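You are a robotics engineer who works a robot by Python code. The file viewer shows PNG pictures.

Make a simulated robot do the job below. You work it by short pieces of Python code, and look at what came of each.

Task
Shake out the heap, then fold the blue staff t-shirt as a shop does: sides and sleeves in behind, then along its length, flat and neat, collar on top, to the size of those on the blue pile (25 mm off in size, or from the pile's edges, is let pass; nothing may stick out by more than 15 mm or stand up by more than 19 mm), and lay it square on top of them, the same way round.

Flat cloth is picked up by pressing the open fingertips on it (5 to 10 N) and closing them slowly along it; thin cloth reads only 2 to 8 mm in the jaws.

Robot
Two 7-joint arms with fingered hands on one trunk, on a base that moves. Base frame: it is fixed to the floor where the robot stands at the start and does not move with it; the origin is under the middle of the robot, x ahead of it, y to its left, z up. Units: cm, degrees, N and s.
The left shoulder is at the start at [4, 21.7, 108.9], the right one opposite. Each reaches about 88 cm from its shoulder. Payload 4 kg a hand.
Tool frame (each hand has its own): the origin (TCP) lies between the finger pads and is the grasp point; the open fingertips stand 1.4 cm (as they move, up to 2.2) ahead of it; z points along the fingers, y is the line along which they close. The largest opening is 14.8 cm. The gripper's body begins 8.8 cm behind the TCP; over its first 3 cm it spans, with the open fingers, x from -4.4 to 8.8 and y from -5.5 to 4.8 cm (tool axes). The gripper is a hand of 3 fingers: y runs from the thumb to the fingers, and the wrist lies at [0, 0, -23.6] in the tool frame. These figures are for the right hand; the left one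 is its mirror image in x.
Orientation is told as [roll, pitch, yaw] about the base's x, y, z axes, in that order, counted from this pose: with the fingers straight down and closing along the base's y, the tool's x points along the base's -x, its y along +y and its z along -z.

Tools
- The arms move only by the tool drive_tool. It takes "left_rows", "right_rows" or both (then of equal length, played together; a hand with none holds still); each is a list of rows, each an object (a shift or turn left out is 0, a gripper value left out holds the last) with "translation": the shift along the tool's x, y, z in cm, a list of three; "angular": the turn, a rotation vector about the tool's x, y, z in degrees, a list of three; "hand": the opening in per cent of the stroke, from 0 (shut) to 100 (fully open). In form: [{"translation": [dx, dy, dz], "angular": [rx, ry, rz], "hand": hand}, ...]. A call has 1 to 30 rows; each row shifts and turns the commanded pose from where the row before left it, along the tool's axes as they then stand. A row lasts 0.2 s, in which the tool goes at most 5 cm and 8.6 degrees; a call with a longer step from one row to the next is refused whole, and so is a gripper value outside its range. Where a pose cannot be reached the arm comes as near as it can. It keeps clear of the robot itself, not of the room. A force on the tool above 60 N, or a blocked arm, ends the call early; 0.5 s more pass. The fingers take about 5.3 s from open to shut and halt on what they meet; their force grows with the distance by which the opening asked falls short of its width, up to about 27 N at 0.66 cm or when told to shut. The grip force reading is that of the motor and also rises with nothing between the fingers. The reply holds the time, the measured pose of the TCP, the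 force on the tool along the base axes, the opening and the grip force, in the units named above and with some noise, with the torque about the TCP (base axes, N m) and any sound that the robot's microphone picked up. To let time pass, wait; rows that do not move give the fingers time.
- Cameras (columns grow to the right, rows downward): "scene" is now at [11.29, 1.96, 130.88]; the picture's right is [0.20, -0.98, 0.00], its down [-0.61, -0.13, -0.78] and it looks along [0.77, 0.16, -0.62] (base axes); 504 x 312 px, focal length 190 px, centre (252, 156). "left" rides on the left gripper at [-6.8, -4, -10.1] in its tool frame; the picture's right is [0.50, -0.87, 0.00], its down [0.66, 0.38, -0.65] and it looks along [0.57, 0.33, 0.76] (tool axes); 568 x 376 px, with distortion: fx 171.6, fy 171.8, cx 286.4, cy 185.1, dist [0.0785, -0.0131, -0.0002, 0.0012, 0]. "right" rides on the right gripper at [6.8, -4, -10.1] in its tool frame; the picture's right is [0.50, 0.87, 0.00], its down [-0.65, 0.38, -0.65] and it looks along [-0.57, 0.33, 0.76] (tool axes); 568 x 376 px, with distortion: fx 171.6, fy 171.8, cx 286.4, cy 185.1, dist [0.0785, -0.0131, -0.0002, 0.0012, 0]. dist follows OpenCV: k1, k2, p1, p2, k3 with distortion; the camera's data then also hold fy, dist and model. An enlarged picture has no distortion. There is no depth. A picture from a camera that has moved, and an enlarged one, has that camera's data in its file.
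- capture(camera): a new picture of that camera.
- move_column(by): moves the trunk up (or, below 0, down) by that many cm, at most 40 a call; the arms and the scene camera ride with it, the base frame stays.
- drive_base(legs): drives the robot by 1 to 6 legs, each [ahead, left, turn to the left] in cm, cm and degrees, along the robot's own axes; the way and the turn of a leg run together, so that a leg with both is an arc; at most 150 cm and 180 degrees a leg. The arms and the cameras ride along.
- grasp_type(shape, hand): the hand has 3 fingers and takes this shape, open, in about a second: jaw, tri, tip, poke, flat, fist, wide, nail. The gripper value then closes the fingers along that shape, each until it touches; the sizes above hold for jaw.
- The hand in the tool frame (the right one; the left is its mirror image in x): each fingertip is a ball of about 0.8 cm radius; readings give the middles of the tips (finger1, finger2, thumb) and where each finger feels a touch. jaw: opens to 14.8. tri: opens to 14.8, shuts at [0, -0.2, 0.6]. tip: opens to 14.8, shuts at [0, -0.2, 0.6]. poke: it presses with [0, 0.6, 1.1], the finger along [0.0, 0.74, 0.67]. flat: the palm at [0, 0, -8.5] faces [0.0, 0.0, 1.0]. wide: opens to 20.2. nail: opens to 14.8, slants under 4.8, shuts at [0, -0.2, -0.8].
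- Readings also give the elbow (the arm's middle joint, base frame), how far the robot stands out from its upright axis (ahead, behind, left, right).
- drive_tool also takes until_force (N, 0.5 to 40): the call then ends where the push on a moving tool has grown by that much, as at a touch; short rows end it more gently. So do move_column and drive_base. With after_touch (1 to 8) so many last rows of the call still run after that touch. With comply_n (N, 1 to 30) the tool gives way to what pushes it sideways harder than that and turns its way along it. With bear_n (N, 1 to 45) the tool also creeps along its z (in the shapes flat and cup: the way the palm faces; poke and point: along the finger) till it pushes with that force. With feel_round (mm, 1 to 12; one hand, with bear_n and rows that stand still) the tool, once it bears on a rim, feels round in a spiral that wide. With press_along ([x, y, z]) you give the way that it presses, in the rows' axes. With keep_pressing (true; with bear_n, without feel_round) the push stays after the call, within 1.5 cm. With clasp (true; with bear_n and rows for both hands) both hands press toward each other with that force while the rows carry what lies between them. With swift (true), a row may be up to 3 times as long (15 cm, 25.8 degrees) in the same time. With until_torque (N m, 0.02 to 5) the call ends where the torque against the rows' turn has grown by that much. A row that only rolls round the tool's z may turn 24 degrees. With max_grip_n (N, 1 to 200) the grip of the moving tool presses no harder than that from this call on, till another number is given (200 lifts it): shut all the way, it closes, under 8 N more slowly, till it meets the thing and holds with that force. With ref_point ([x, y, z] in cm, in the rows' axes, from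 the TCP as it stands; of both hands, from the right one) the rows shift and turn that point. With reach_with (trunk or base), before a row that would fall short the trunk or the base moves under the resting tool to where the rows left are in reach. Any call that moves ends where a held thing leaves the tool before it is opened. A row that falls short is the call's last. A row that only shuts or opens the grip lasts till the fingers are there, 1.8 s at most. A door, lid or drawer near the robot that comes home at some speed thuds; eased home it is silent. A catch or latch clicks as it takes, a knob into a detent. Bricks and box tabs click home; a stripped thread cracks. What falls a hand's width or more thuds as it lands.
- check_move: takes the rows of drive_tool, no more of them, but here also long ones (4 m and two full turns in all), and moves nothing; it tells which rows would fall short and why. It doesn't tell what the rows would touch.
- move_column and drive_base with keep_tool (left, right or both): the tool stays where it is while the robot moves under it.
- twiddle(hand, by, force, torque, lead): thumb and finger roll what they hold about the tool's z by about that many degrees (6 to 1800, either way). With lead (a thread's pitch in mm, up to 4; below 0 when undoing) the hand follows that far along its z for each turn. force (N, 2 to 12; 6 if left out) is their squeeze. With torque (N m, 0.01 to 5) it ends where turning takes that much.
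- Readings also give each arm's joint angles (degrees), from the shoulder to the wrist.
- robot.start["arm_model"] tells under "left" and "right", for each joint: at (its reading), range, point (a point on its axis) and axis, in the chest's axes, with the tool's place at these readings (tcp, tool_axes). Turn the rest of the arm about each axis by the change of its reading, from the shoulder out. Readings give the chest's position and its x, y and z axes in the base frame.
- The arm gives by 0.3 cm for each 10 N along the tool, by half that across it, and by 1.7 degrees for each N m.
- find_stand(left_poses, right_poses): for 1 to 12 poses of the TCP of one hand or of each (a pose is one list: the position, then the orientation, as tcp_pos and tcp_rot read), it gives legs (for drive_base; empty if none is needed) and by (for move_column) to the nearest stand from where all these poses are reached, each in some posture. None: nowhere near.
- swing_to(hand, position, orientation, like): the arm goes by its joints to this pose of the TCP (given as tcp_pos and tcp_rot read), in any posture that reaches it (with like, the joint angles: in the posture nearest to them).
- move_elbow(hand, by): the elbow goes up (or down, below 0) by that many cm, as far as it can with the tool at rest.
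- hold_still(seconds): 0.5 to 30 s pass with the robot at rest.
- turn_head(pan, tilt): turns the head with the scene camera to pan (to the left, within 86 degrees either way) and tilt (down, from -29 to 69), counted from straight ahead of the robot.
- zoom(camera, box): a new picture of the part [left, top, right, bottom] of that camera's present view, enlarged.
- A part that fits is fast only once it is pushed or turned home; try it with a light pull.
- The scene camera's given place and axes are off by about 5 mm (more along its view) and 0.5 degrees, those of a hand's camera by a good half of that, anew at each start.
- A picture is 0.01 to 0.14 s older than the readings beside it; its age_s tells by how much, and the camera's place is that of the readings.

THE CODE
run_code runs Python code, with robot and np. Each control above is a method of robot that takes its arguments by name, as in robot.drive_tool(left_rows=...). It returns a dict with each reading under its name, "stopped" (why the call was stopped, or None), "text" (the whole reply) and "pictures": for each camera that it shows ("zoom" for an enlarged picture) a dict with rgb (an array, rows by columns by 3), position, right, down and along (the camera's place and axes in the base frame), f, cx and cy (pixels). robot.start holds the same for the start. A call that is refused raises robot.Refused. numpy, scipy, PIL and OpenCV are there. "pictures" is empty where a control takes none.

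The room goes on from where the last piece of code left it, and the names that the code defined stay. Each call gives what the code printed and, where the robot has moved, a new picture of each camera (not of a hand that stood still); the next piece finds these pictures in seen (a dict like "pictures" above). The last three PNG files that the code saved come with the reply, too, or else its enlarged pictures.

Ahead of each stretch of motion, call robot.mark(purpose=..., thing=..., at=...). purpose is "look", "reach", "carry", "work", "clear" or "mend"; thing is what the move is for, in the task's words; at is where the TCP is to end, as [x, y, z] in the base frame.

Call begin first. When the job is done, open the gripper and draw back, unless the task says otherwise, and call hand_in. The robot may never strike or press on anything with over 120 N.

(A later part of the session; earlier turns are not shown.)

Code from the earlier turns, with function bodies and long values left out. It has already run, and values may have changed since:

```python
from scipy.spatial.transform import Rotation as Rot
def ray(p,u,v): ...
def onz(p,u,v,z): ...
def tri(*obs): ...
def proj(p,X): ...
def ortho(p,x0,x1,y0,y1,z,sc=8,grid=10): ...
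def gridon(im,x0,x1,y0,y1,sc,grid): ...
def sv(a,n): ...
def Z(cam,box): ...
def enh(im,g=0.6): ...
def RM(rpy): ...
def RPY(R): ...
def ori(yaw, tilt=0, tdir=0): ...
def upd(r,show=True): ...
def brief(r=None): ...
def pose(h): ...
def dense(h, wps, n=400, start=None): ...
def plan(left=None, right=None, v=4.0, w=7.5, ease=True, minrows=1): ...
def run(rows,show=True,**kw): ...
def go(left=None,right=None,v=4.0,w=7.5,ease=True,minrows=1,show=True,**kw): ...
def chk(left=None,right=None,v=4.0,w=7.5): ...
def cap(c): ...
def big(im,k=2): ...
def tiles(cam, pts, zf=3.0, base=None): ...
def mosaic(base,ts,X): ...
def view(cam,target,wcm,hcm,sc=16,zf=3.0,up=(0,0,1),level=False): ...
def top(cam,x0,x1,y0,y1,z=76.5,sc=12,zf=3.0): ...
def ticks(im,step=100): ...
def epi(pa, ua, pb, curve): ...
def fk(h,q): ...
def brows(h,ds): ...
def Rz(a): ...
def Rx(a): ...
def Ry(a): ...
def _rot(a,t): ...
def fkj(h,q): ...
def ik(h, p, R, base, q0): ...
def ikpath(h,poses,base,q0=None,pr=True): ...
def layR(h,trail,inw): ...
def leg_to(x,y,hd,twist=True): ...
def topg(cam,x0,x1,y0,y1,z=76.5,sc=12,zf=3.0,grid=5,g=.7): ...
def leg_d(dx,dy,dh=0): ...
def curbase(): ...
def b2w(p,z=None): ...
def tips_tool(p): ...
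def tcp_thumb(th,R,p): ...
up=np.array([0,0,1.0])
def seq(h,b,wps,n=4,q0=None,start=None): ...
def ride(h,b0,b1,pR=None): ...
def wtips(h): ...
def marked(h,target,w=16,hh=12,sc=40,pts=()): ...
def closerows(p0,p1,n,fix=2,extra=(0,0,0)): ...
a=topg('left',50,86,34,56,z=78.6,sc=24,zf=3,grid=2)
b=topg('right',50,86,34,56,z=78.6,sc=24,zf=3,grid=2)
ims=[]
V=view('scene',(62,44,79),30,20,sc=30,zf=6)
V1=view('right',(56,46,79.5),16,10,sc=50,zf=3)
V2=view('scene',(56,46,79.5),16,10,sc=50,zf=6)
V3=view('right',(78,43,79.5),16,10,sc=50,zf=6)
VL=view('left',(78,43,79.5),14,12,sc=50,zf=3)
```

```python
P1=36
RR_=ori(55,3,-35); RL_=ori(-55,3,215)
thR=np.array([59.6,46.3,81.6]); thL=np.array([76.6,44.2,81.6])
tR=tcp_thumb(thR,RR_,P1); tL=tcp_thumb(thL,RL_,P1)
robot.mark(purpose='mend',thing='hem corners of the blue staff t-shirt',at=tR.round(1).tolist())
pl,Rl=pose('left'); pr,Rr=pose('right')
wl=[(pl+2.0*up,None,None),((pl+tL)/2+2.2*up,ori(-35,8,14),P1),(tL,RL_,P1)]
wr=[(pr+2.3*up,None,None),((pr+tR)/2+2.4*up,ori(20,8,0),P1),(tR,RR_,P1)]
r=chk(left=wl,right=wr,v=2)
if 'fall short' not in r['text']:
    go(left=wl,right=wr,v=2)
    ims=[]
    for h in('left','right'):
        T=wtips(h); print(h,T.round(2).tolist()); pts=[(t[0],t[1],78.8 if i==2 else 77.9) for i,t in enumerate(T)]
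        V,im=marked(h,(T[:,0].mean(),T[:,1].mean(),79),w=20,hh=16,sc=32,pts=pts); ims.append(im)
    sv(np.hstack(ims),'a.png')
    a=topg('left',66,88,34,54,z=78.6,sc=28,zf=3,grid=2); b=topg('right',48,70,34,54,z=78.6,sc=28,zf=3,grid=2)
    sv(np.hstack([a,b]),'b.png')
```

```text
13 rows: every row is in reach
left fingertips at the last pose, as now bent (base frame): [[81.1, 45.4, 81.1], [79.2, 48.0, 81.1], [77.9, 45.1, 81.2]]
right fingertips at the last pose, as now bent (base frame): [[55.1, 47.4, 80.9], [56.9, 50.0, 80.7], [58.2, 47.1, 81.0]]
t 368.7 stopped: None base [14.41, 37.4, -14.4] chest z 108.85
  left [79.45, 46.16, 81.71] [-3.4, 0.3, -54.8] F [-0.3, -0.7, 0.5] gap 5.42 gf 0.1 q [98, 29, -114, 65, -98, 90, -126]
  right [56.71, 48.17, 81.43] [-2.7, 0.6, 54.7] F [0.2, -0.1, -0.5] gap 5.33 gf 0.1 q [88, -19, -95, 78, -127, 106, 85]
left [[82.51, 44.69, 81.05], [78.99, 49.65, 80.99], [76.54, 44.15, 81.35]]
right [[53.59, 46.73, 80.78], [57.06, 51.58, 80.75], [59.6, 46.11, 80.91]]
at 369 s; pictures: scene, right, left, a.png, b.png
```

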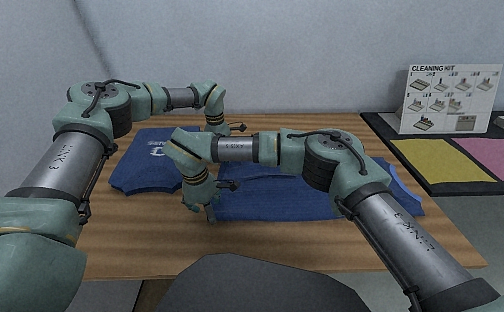

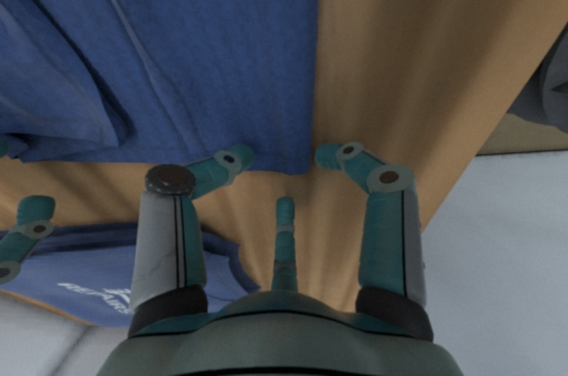

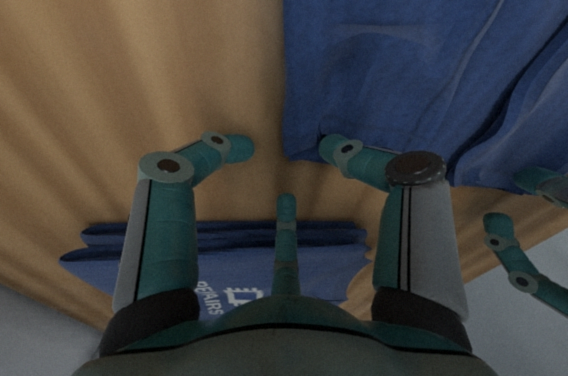

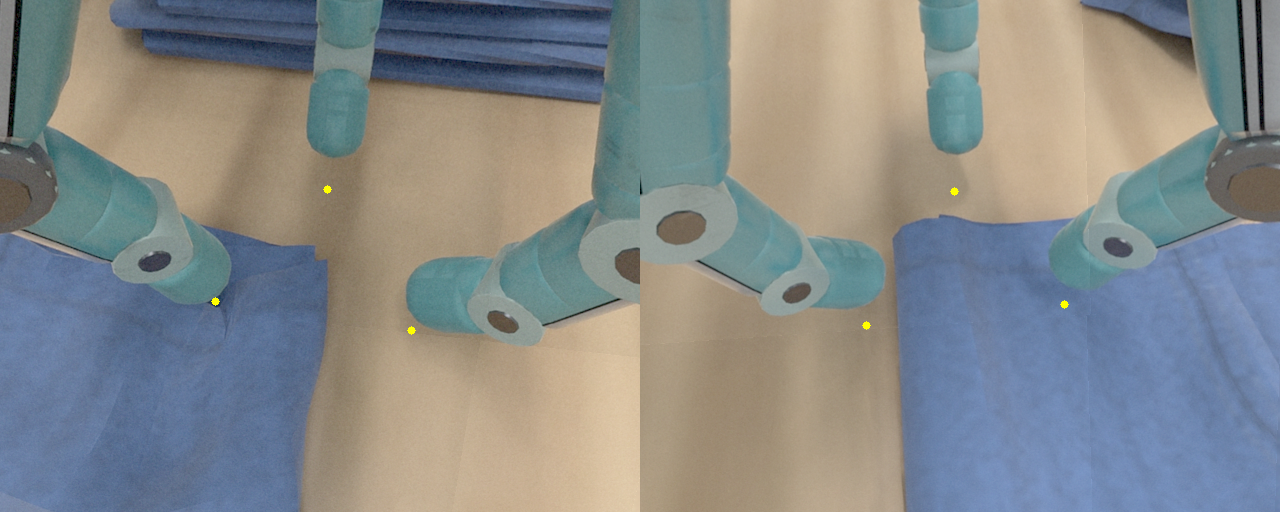

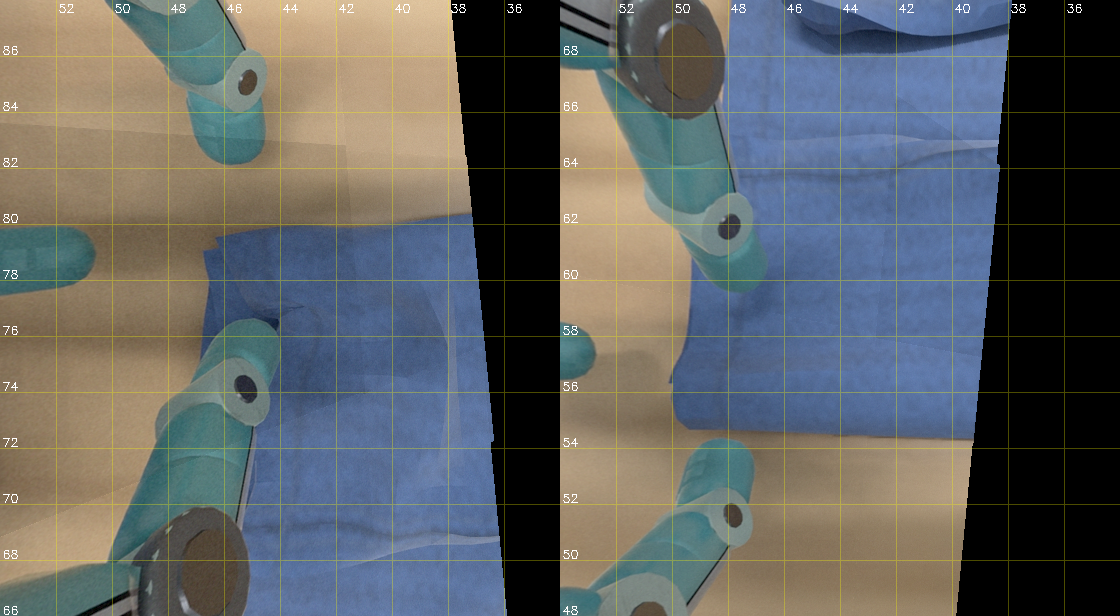

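```python
def scoop_pose(th,tdir,p,zf):
    # thumb at th, the two fingers at height zf, thumb pointing to tdir
    r=0.8+7.4*p/100
    tilt=np.degrees(np.arcsin(np.clip((th[2]-zf)/(1.5*r),-.9,.9)))
    R=ori(tdir+90,tilt,tdir); return tcp_thumb(th,R,p),R
def posrows(h,poses,hands=None,start=None):
    p,R=pose(h) if start is None else start; rows=[]
    for i,(q,S) in enumerate(poses):
        row={'translation':(R.T@(q-p)).tolist(),'angular':np.degrees(Rot.from_matrix(R.T@S).as_rotvec()).tolist()}
        if hands is not None and hands[i] is not None: row['hand']=float(hands[i])
        rows.append(row); p,R=np.array(q,float),S
    return rows
thR=np.array([58.6,46.2,79.33]); thL=np.array([76.0,43.6,79.33])
robot.mark(purpose='reach',thing='hem corners of the blue staff t-shirt',at=[56,48,79.7])
a=scoop_pose(thR,-35,P1,79.0); b=scoop_pose(thL,215,P1,79.0)
go(left=[(b[0]+0.8*up,b[1],None),(b[0],b[1],None)],right=[(a[0]+0.8*up,a[1],None),(a[0],a[1],None)],v=0.6)
for h in('left','right'): print(h,wtips(h).round(2).tolist())
```

```text
t 370.7 stopped: None base [14.41, 37.4, -14.4] chest z 108.86
  left [78.92, 45.65, 79.75] [-3.3, 0.3, -54.8] F [0.3, -1.0, 0.9] gap 5.42 gf 0.1 q [96, 29, -114, 66, -99, 88, -123]
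  right [55.76, 48.19, 79.68] [-3.5, 0.2, 55.2] F [-0.1, -1.0, 0.3] gap 5.31 gf 0.0 q [86, -19, -96, 80, -129, 104, 88]
left [[81.98, 44.18, 79.09], [78.47, 49.14, 79.03], [76.01, 43.64, 79.38]]
right [[52.66, 46.73, 78.98], [56.09, 51.6, 79.0], [58.59, 46.25, 79.23]]
at 371 s; pictures: scene, right, left
```

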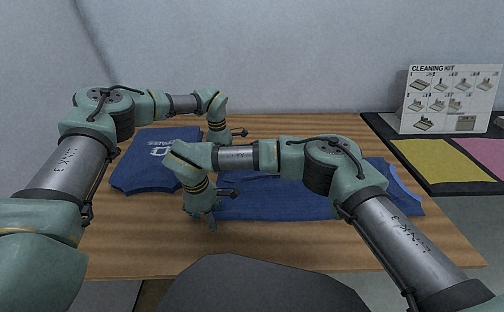

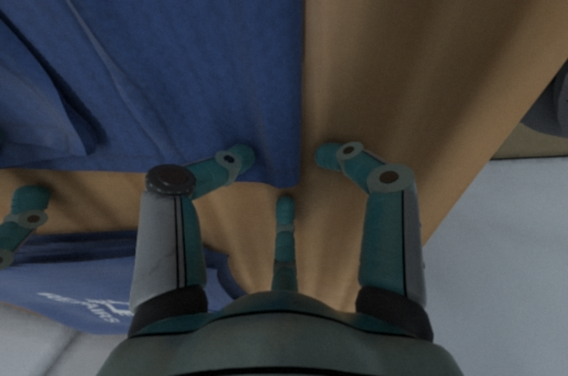

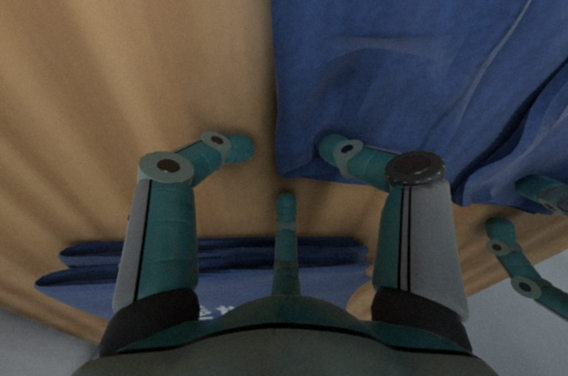

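```python
robot.mark(purpose='work',thing='hem corners of the blue staff t-shirt',at=[57,47.5,79.6])
r=robot.drive_tool(left_rows=[{}]*4,right_rows=[{}]*4,bear_n=4); upd(r)
for h in('left','right'): print(h,wtips(h).round(2).tolist())
r=robot.drive_tool(left_rows=closerows(36,22,5),right_rows=closerows(36,22,5),bear_n=4); upd(r)
def two(w=14,hh=11,sc=46):
    ims=[]
    for h in('left','right'):
        T=wtips(h); print(h,T.round(2).tolist())
        V,im=marked(h,T.mean(0),w=w,hh=hh,sc=sc); ims.append(im)
    sv(np.hstack(ims),'a.png')
two()
```

```text
t 371.7 stopped: None base [14.41, 37.4, -14.4] chest z 108.85
  left [78.86, 45.62, 79.65] [-3.4, 0.3, -54.7] F [0.0, -1.1, 3.6] gap 5.15 gf 0.1 q [96, 29, -114, 66, -98, 87, -123]
  right [55.74, 48.23, 79.6] [-3.4, 0.0, 55.2] F [-0.5, -0.8, 4.5] gap 5.44 gf 0.0 q [86, -19, -96, 80, -129, 104, 88]
left [[81.92, 44.15, 78.99], [78.4, 49.11, 78.93], [76.06, 43.66, 79.3]]
right [[52.71, 46.72, 78.93], [56.07, 51.64, 78.93], [58.67, 46.19, 79.18]]
t 373.4 stopped: None base [14.41, 37.4, -14.4] chest z 108.86
  left [78.05, 45.08, 79.6] [-3.3, 0.0, -55.2] F [1.2, 0.2, 3.9] gap 3.15 gf 0.1 q [96, 30, -114, 69, -99, 86, -121]
  right [56.61, 47.6, 79.54] [-3.6, 0.1, 55.2] F [-1.2, 0.8, 7.3] gap 3.26 gf 0.1 q [86, -18, -96, 79, -128, 104, 86]
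left [[80.09, 44.13, 78.93], [77.92, 47.38, 78.92], [76.32, 43.84, 79.28]]
right [[54.61, 46.59, 78.97], [56.83, 49.75, 79.03], [58.47, 46.33, 79.25]]
at 374 s; pictures: scene, right, left, a.png
```

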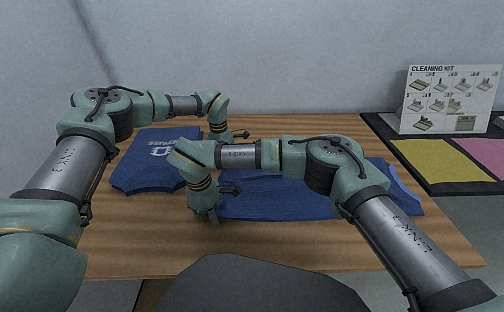

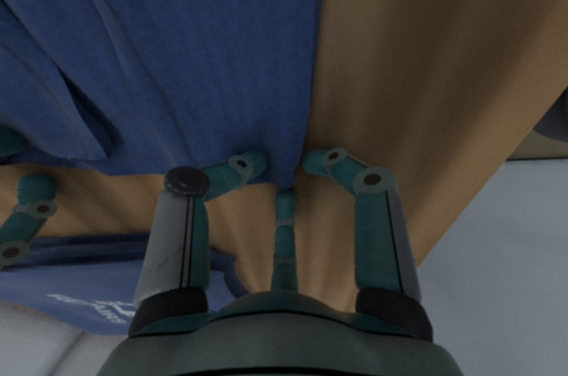

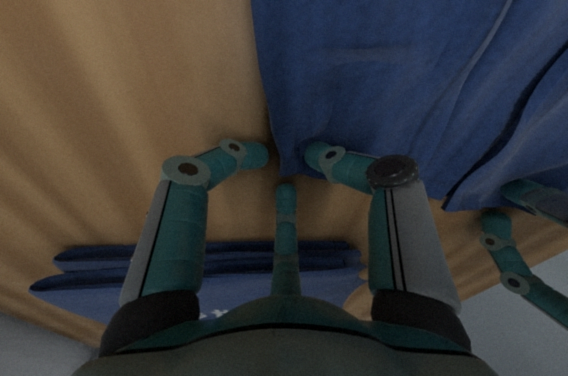

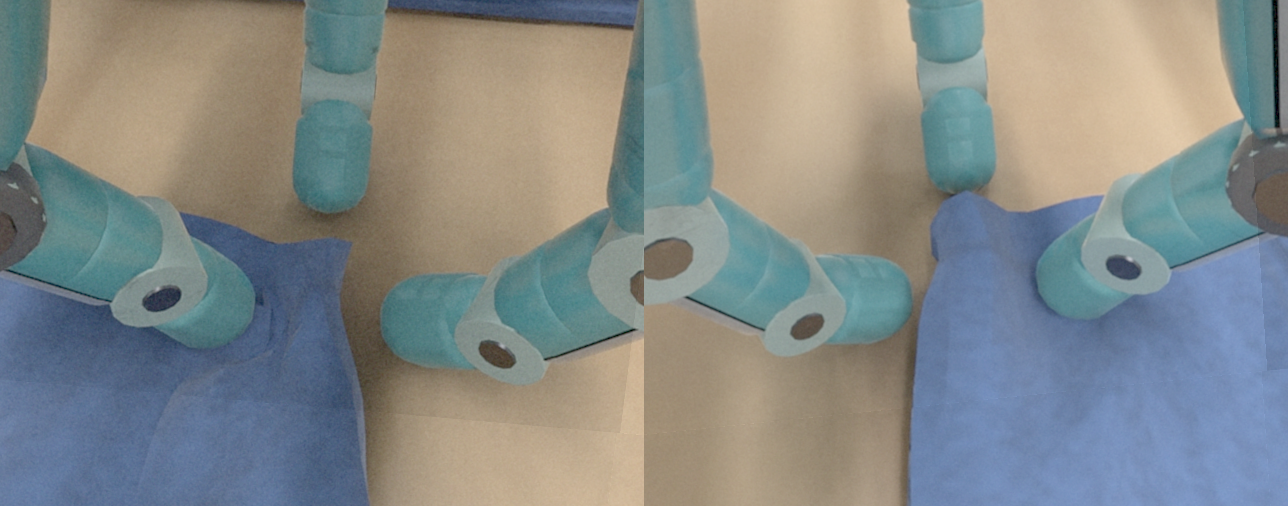

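```python
r=robot.drive_tool(left_rows=closerows(22,11,4),right_rows=closerows(22,11,4),bear_n=4); upd(r)
two(w=10,hh=9,sc=64)
```

```text
t 375.2 stopped: None base [14.41, 37.4, -14.4] chest z 108.85
  left [77.35, 44.53, 79.55] [-3.3, 0.0, -55.1] F [0.6, -0.6, 2.8] gap 1.84 gf 12.6 q [96, 30, -114, 71, -100, 86, -119]
  right [57.25, 47.11, 79.39] [-3.5, 0.2, 55.1] F [-1.0, 0.3, 2.8] gap 2.09 gf 23.9 q [86, -18, -97, 78, -128, 103, 85]
left [[78.12, 44.15, 79.31], [77.25, 45.33, 79.44], [76.46, 43.86, 79.34]]
right [[56.59, 46.7, 79.27], [57.3, 47.9, 79.36], [58.22, 46.41, 79.21]]
at 375 s; pictures: scene, right, left, a.png
```

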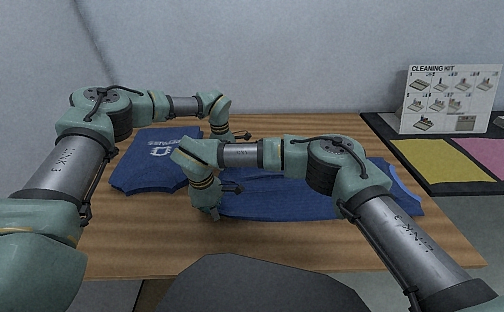

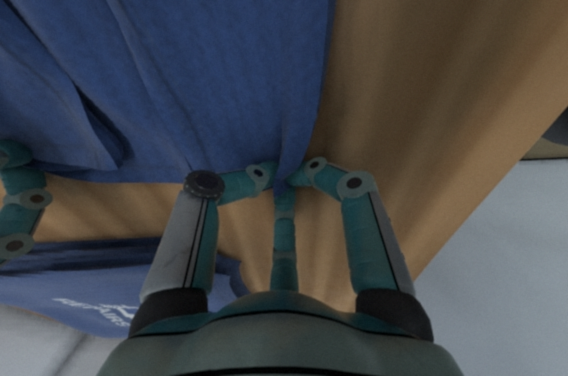

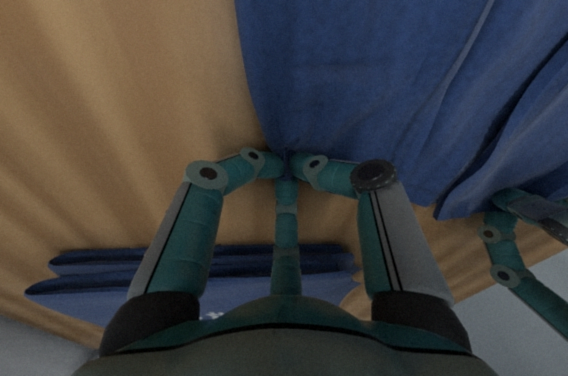

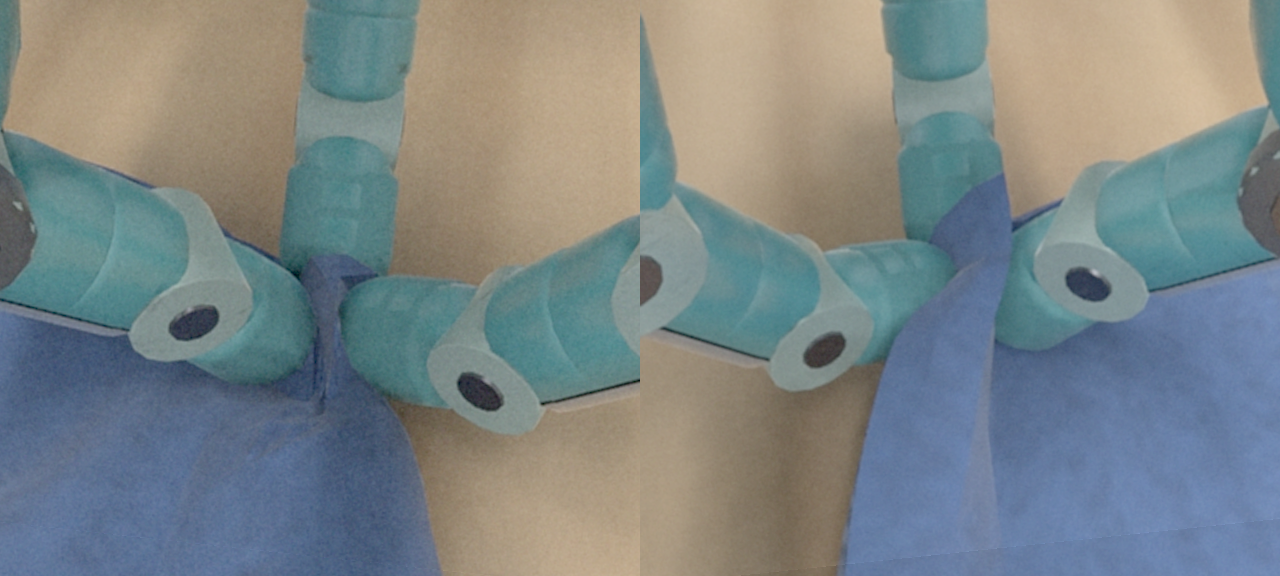

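```python
robot.mark(purpose='work',thing='hem of the blue staff t-shirt (lengthwise fold)',at=[56.5,-13,83])
r=robot.drive_tool(left_rows=[{'hand':0}],right_rows=[{'hand':0}]); upd(r)
wl=[((77.6,44.2,82.5),ori(-50,0,0),None),((77.8,40.5,89.5),ori(-28,0,0),None)]
wr=[((57.0,46.7,82.5),ori(50,0,0),None),((56.6,42.9,89.5),ori(28,0,0),None)]
r=chk(left=wl,right=wr,v=1.6)
if 'fall short' not in r['text']:
    go(left=wl,right=wr,v=1.6)
    two(w=22,hh=22,sc=28)
    V=view('scene',(67,35,84),50,36,sc=20,zf=4); sv(enh(V['rgb'],.6),'b.png')
```

```text
t 375.9 stopped: None base [14.41, 37.4, -14.4] chest z 108.85
  left [77.36, 44.52, 79.58] [-3.4, 0.0, -55.1] F [-0.1, -1.1, 4.1] gap 1.57 gf 26.7 q [96, 30, -114, 71, -100, 86, -119]
  right [57.26, 47.11, 79.43] [-3.5, 0.2, 55.1] F [-1.2, 0.5, 3.6] gap 1.91 gf 26.4 q [86, -18, -97, 78, -128, 103, 85]
9 rows: every row is in reach
left fingertips at the last pose, as now bent (base frame): [[78.6, 40.5, 89.0], [77.3, 41.1, 89.1], [77.2, 39.6, 89.0]]
right fingertips at the last pose, as now bent (base frame): [[55.7, 42.9, 89.3], [57.0, 43.6, 89.3], [57.1, 41.9, 89.1]]
t 378.3 stopped: None base [14.41, 37.4, -14.4] chest z 108.84
  left [77.79, 40.55, 89.36] [-0.1, 0.2, -27.9] F [-0.1, -0.2, -0.2] gap 1.55 gf 27.1 q [106, 24, -113, 69, -100, 96, -92]
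  right [56.58, 42.9, 89.33] [-0.1, 0.0, 28.1] F [-0.4, -0.5, -0.3] gap 1.73 gf 27.0 q [94, -10, -86, 87, -124, 114, 107]
left [[78.73, 40.6, 89.14], [77.48, 41.06, 89.13], [77.31, 39.59, 89.05]]
right [[55.73, 42.86, 89.19], [57.01, 43.57, 89.23], [57.04, 42.0, 89.05]]
at 378 s; pictures: scene, right, left, a.png, b.png
```

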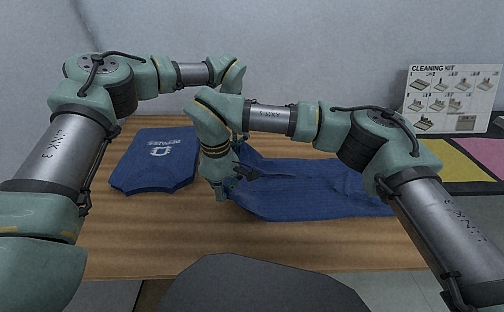

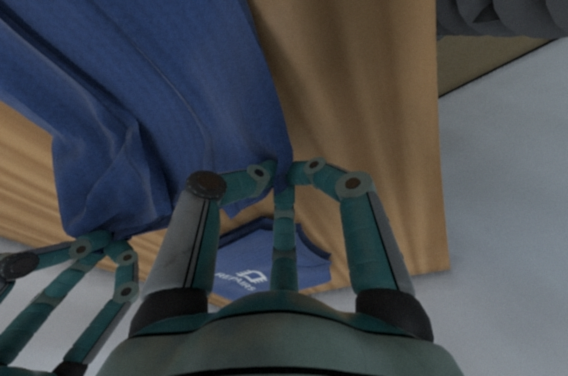

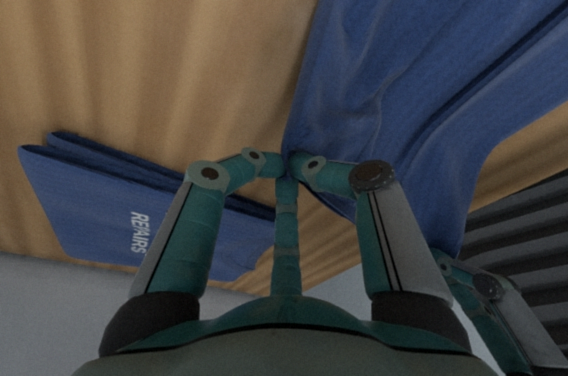

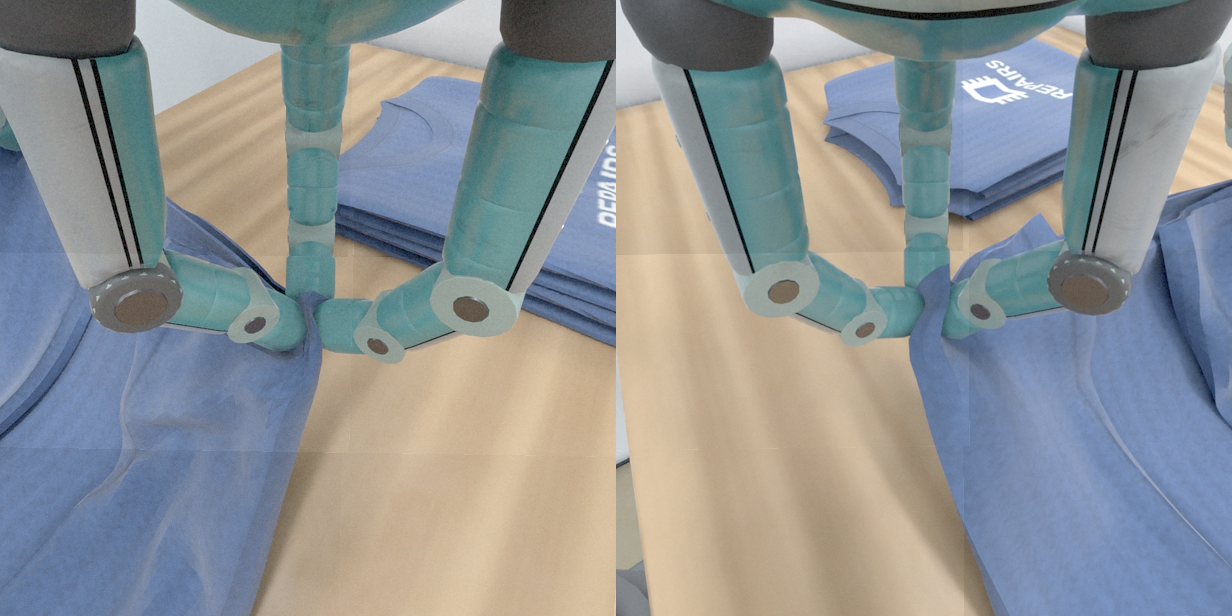

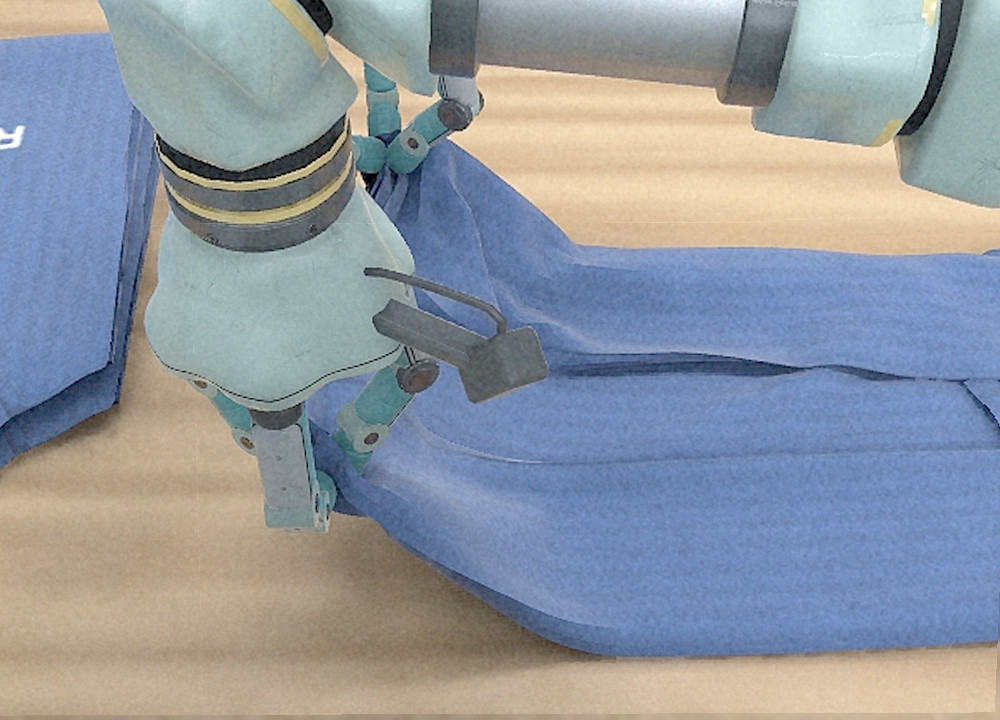

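```python
Va=view('left',(64,39,85),26,20,sc=24,zf=3); Vb=view('right',(71,39,85),26,20,sc=24,zf=3)
sv(np.hstack([ticks(enh(Va['rgb'],.55)),ticks(enh(Vb['rgb'],.55))]),'a.png')
sv(topg('scene',44,90,-26,56,z=78.8,sc=12),'b.png')
```

```text
at 378 s; pictures: a.png, b.png
```

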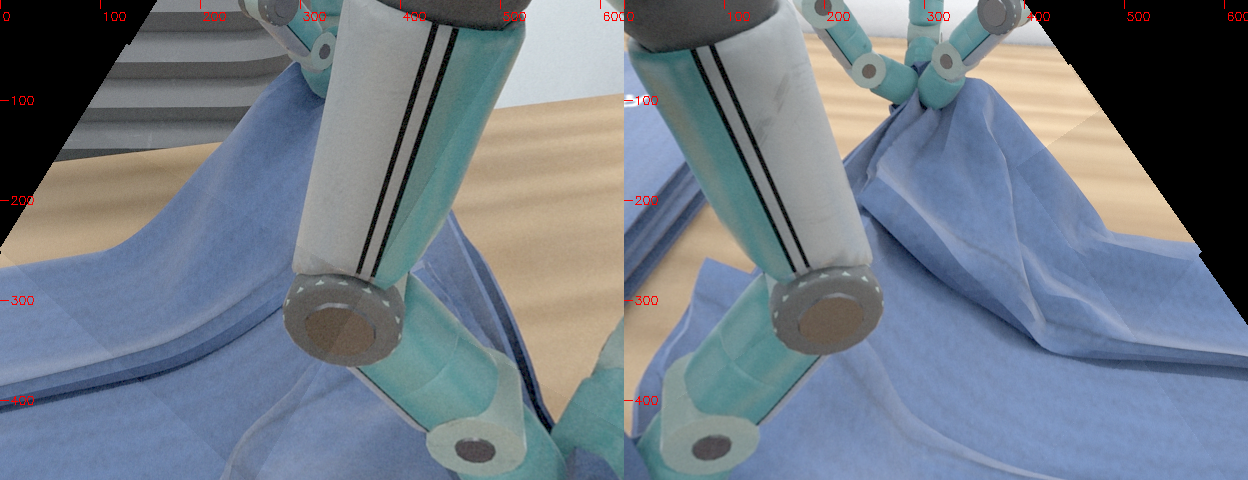

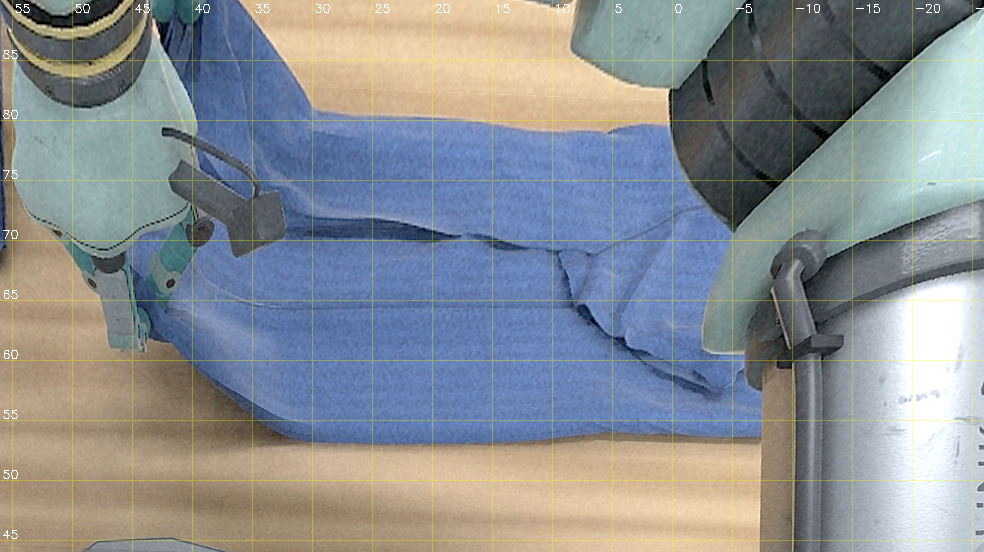

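```python
def onx(P,u,v,x):
    o,d=ray(P,u,v); return o+d*(x-o[0])/d[0]
for uv in((240,190),(238,205),(222,160),(246,225),(268,105)):
    print(uv,[np.round(onx(Vb,*uv,x),1).tolist() for x in(67,69.5,72,75)])
for uv in((450,210),(500,290),(530,370),(425,258)):
    print(uv,[np.round(onx(Va,*uv,x),1).tolist() for x in(62,67,72,75)])
```

```text
(240, 190) [[67.0, 40.7, 89.8], [69.5, 41.4, 88.2], [72.0, 42.2, 86.5], [75.0, 43.1, 84.5]]
(238, 205) [[67.0, 40.8, 89.2], [69.5, 41.6, 87.5], [72.0, 42.4, 85.7], [75.0, 43.3, 83.7]]
(222, 160) [[67.0, 41.2, 90.8], [69.5, 42.0, 89.4], [72.0, 42.9, 87.9], [75.0, 43.9, 86.1]]
(246, 225) [[67.0, 40.6, 88.5], [69.5, 41.3, 86.6], [72.0, 42.1, 84.7], [75.0, 43.0, 82.5]]
(268, 105) [[67.0, 39.6, 92.7], [69.5, 40.2, 91.6], [72.0, 40.8, 90.4], [75.0, 41.5, 89.1]]
(450, 210) [[62.0, 46.5, 83.8], [67.0, 43.4, 87.7], [72.0, 40.2, 91.6], [75.0, 38.3, 93.9]]
(500, 290) [[62.0, 50.7, 77.5], [67.0, 46.5, 83.0], [72.0, 42.3, 88.4], [75.0, 39.8, 91.7]]
(530, 370) [[62.0, 54.8, 69.1], [67.0, 49.6, 76.7], [72.0, 44.4, 84.3], [75.0, 41.3, 88.8]]
(425, 258) [[62.0, 45.6, 81.0], [67.0, 42.7, 85.6], [72.0, 39.8, 90.2], [75.0, 38.0, 93.0]]
at 378 s; pictures: none, as the robot has not moved
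```

```python
wl=[((78.4,35.3,95.5),ori(0,0,0),None)]; wr=[((55.6,36.0,95.5),ori(0,0,0),None)]
r=chk(left=wl,right=wr,v=2.2)
if 'fall short' not in r['text']:
    go(left=wl,right=wr,v=2.2)
    upd(robot.drive_base(legs=[leg_d(-0.2,-36,0)]))
    V=view('scene',(67,8,84),56,40,sc=18,zf=4); sv(enh(V['rgb'],.6),'b.png')
    Va=view('left',(66,6,86),34,26,sc=18,zf=3); Vb=view('right',(68,6,86),34,26,sc=18,zf=3)
    sv(np.hstack([ticks(enh(Va['rgb'],.55)),ticks(enh(Vb['rgb'],.55))]),'a.png')
```

```text
6 rows: every row is in reach
left fingertips at the last pose, as now bent (base frame): [[79.1, 35.7, 95.2], [77.7, 35.6, 95.2], [78.3, 34.3, 95.1]]
right fingertips at the last pose, as now bent (base frame): [[54.8, 36.4, 95.3], [56.3, 36.4, 95.4], [55.6, 35.0, 95.2]]
t 380.0 stopped: None base [14.41, 37.4, -14.4] chest z 108.07
  left [78.37, 35.25, 95.52] [-0.1, -0.2, 0.0] F [-1.3, -0.3, -0.6] gap 1.55 gf 26.7 q [110, 15, -112, 56, -98, 105, -72]
  right [55.64, 35.92, 95.57] [0.0, -0.2, 0.1] F [1.2, 0.8, -0.2] gap 1.73 gf 26.9 q [99, 0, -79, 96, -124, 124, 129]
t 383.1 stopped: None base [13.81, 1.39, -14.4] chest z 108.07
  left [77.89, -1.05, 95.49] [0.0, -0.2, 0.0] F [-0.8, -0.3, -0.4] gap 1.55 gf 27.1 q [110, 15, -112, 56, -98, 105, -72]
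  right [55.17, -0.38, 95.51] [0.0, -0.2, 0.1] F [0.7, -0.7, 0.0] gap 1.73 gf 27.0 q [99, 0, -80, 96, -124, 124, 129]
at 385 s; pictures: scene, right, left, b.png, a.png
```

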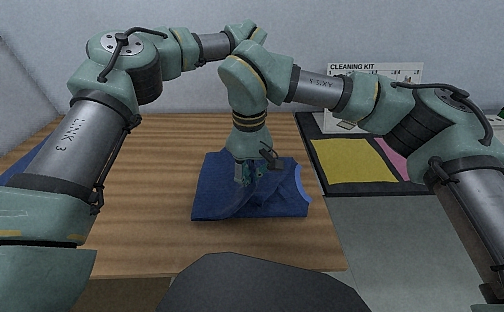

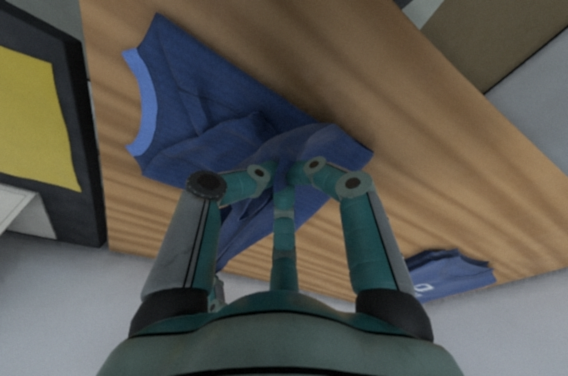

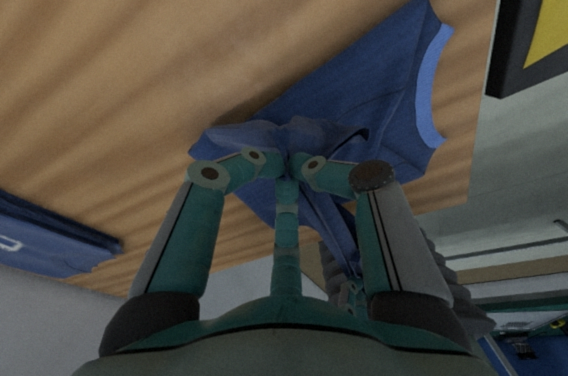

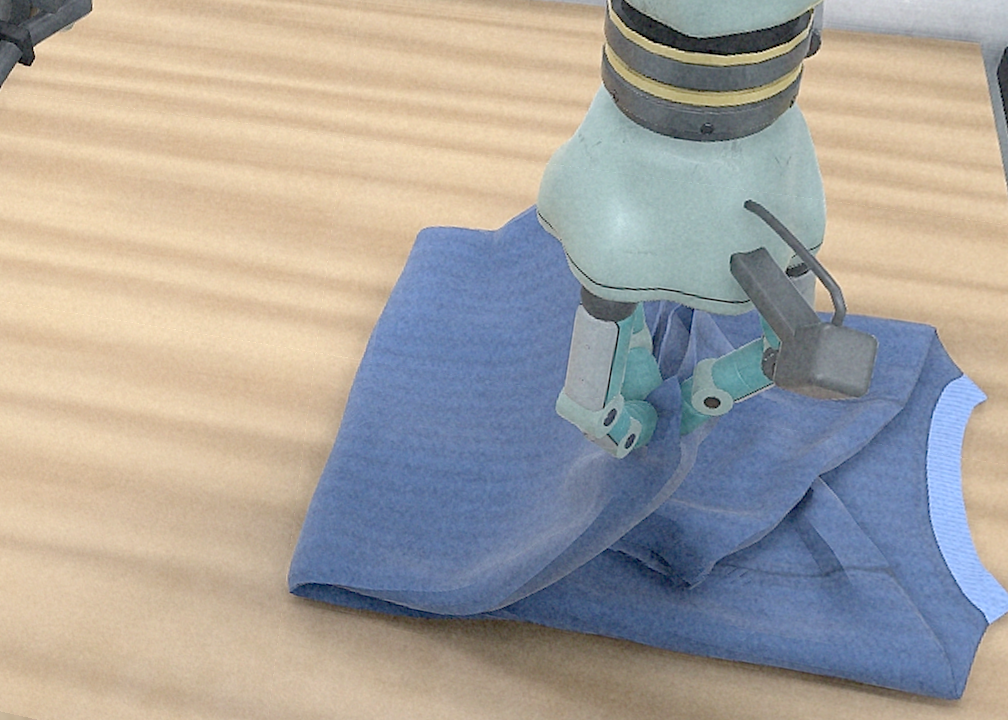

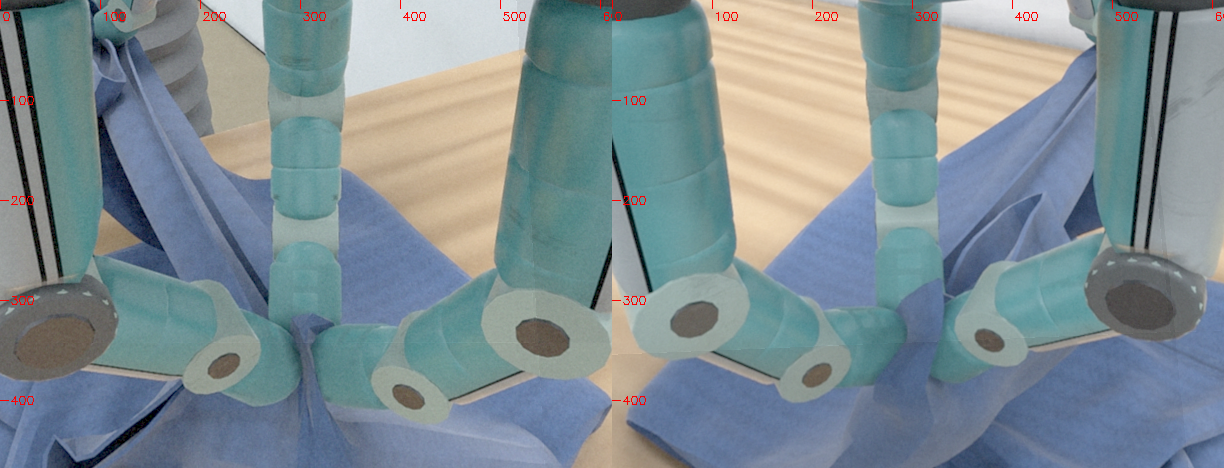

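```python
Va=view('left',(69,-2,88),26,24,sc=24,zf=3,up=(0,1,0.3)); Vb=view('right',(64,-2,88),26,24,sc=24,zf=3,up=(0,1,0.3))
sv(np.hstack([ticks(enh(Va['rgb'],.5)),ticks(enh(Vb['rgb'],.5))]),'a.png')
sv(topg('scene',46,90,-28,28,z=79.0,sc=18,zf=4,grid=2),'b.png')
SC1=view('scene',(70,-25,77),50,34,sc=20,zf=5); sv(ticks(enh(SC1['rgb'],.6)),'c.png')
```

```text
at 385 s; pictures: a.png, b.png, c.png
```

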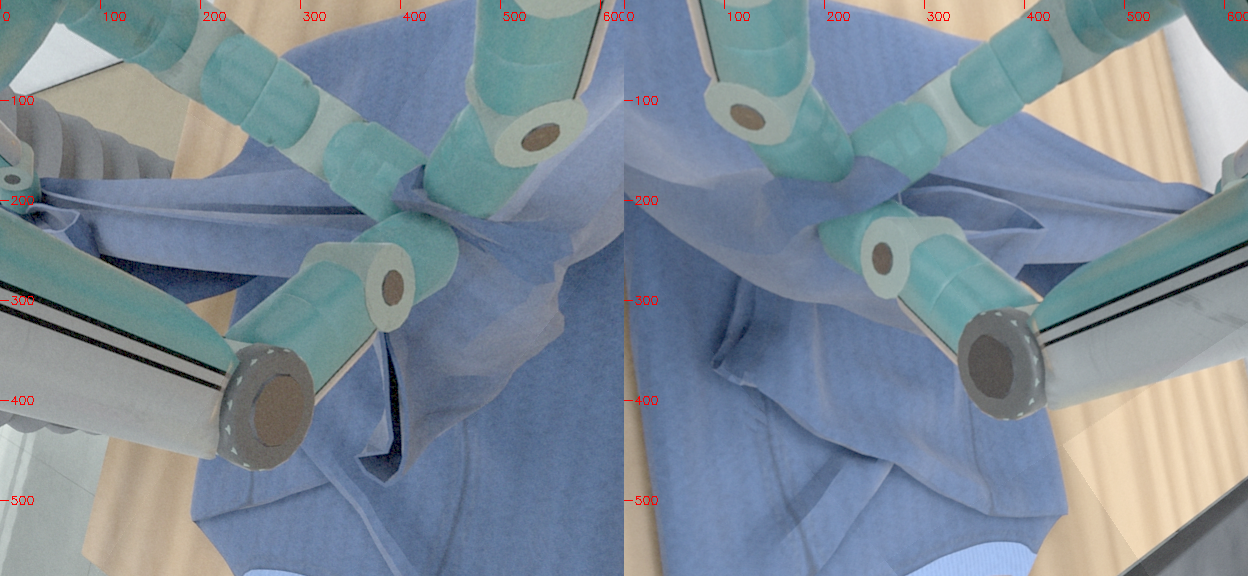

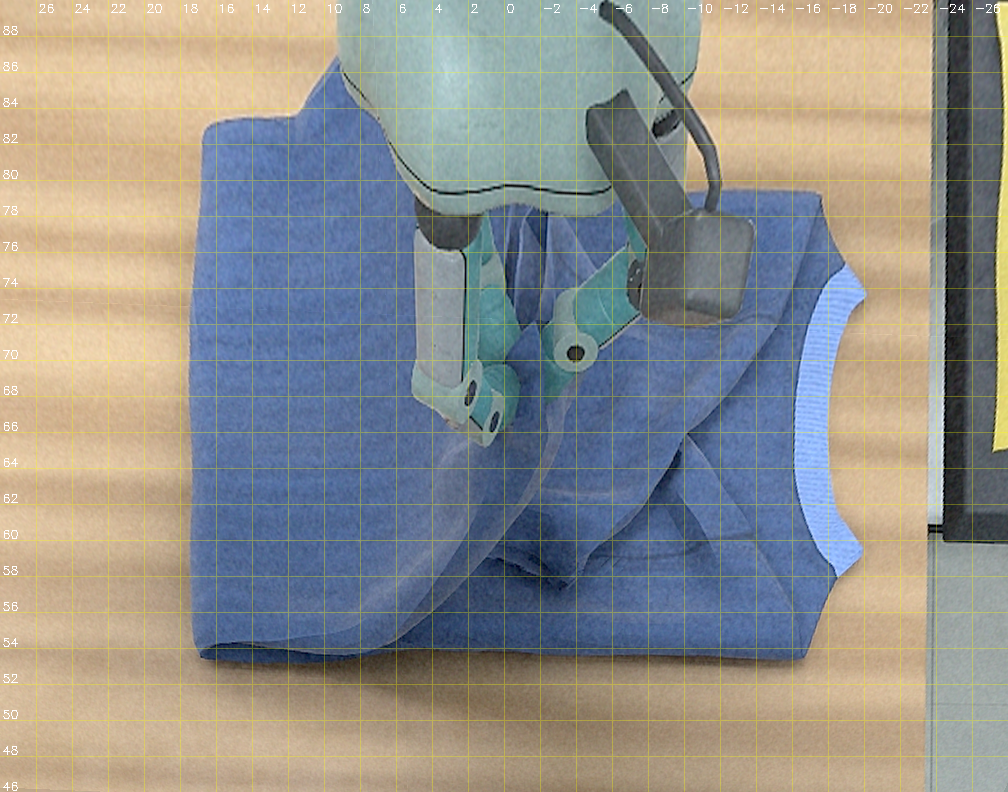

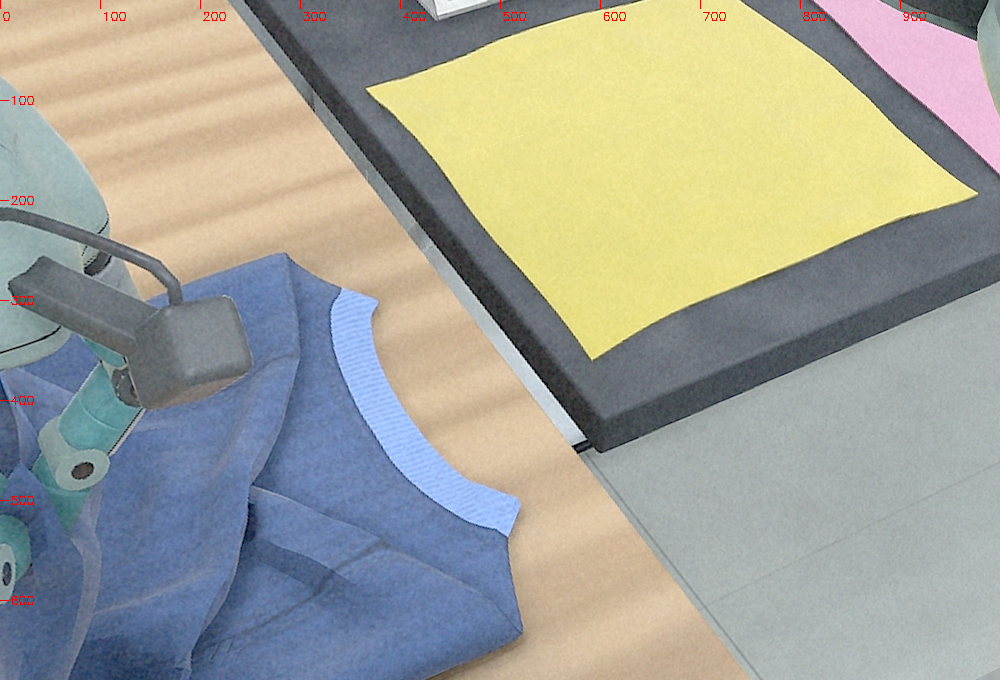

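```python
def ondist(P,u,v,c,D):
    o,d=ray(P,u,v); b=d@(o-c); disc=b*b-((o-c)@(o-c)-D*D)
    return [np.round(o+d*(-b+s*np.sqrt(max(disc,0))),1).tolist() for s in(-1,1)]
cl=wtips('left').mean(0); cr=wtips('right').mean(0)
for uv in((390,482),(360,460),(560,325)): print(uv,[ondist(Va,*uv,cl,D)[1] for D in(8,9.5,11)])
print('near',[ondist(Vb,1043-624,227,cr,D)[1] for D in(8,9.5,11)])
Vs=view('scene',(72,-3,88),24,22,sc=28,zf=6); Vr=view('right',(74,-4,88),22,20,sc=30,zf=4)
sv(np.hstack([ticks(enh(Vs['rgb'],.5))[:600],ticks(enh(Vr['rgb'],.5))[:600]]),'a.png')
VB=view('left',(64,-25,77),26,20,sc=24,zf=4); VC=view('right',(64,-25,77),26,20,sc=24,zf=4)
sv(np.hstack([ticks(enh(VB['rgb'],.5)),ticks(enh(VC['rgb'],.5))]),'b.png')
```

```text
(390, 482) [[76.2, -7.8, 91.2], [75.1, -8.2, 89.5], [74.2, -8.5, 88.0]]
(360, 460) [[75.1, -7.5, 91.3], [74.0, -7.8, 89.7], [73.0, -8.0, 88.3]]
(560, 325) [[78.9, -2.4, 87.4], [78.4, -2.2, 85.8], [77.9, -2.0, 84.3]]
near [[63.1, -1.3, 94.6], [64.5, -1.0, 93.6], [65.8, -0.7, 92.6]]
at 385 s; pictures: a.png, b.png
```

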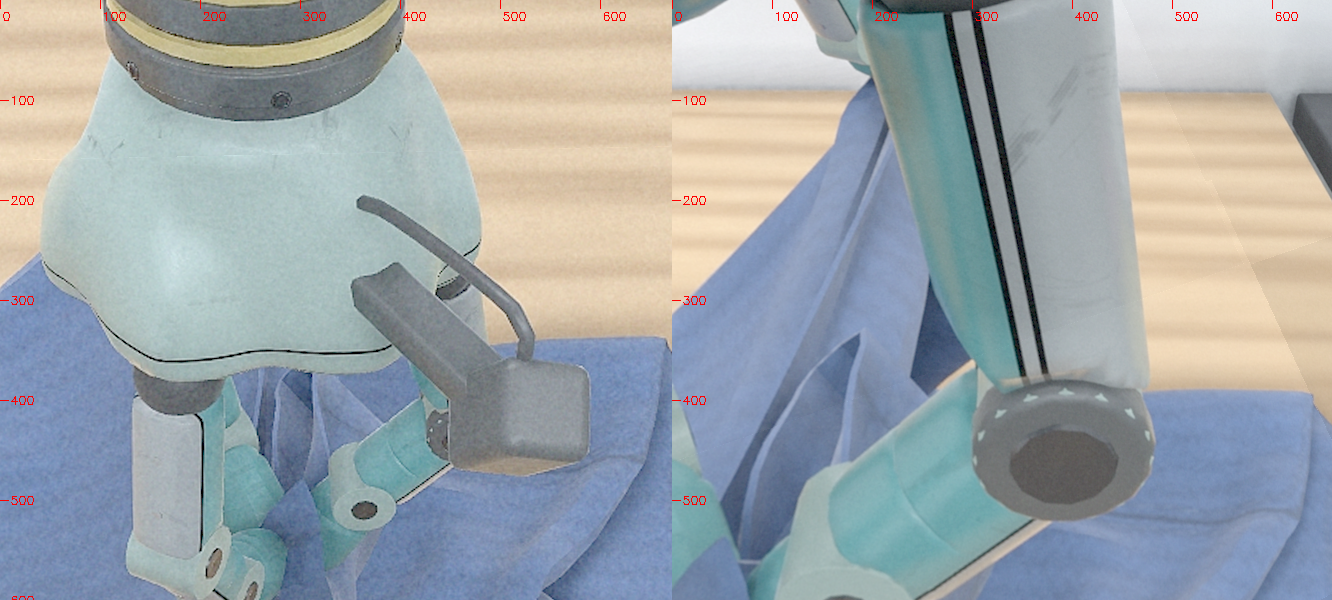

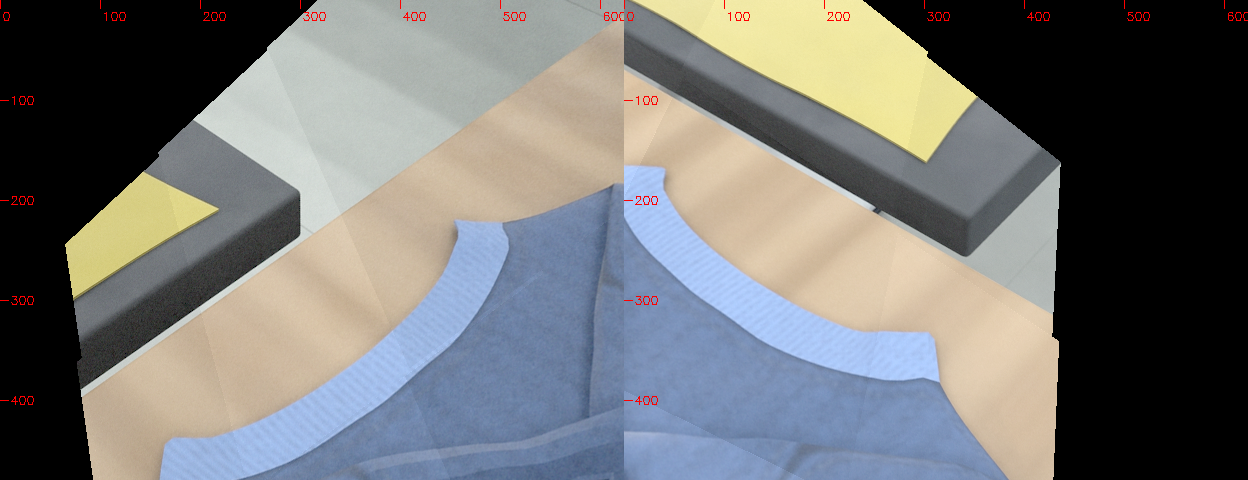

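```python
print('yellow',tri((VB,219,209),(VC,926-624,162),(SC1,593,360)))
print('bench top corner',tri((VB,299,192),(VC,968-624,217),(SC1,603,420)))
print('bench low corner',tri((VB,299,234),(VC,966-624,257),(SC1,602,453)))
print('collar tip near',tri((VB,456,220),(VC,933-624,334),(SC1,519,498)))
print('table edge',[np.round(onz(VB,*uv,77.8),1).tolist() for uv in((85,395),(300,243),(600,35))],[np.round(onz(VC,*uv,77.8),1).tolist() for uv in((5,72),(240,215),(425,312))])
print('bench edge',np.round(onz(VB,80,335,77.8),1))
```

```text
yellow (array([ 66.26, -27.92,  77.97]), [0.34, 0.4, 0.39])
bench top corner (array([ 62.99, -26.5 ,  77.67]), [0.36, 0.39, 0.43])
bench low corner (array([ 63.  , -26.55,  75.16]), [0.35, 0.43, 0.4])
collar tip near (array([ 60.27, -20.37,  78.38]), [0.24, 0.29, 0.29])
table edge [[75.6, -24.8, 77.8], [65.0, -24.7, 77.8], [43.5, -24.2, 77.8]] [[82.1, -24.2, 77.8], [66.8, -23.7, 77.8], [57.9, -24.1, 77.8]]
bench edge [ 74.1 -27.1  77.8]
at 385 s; pictures: none, as the robot has not moved
```

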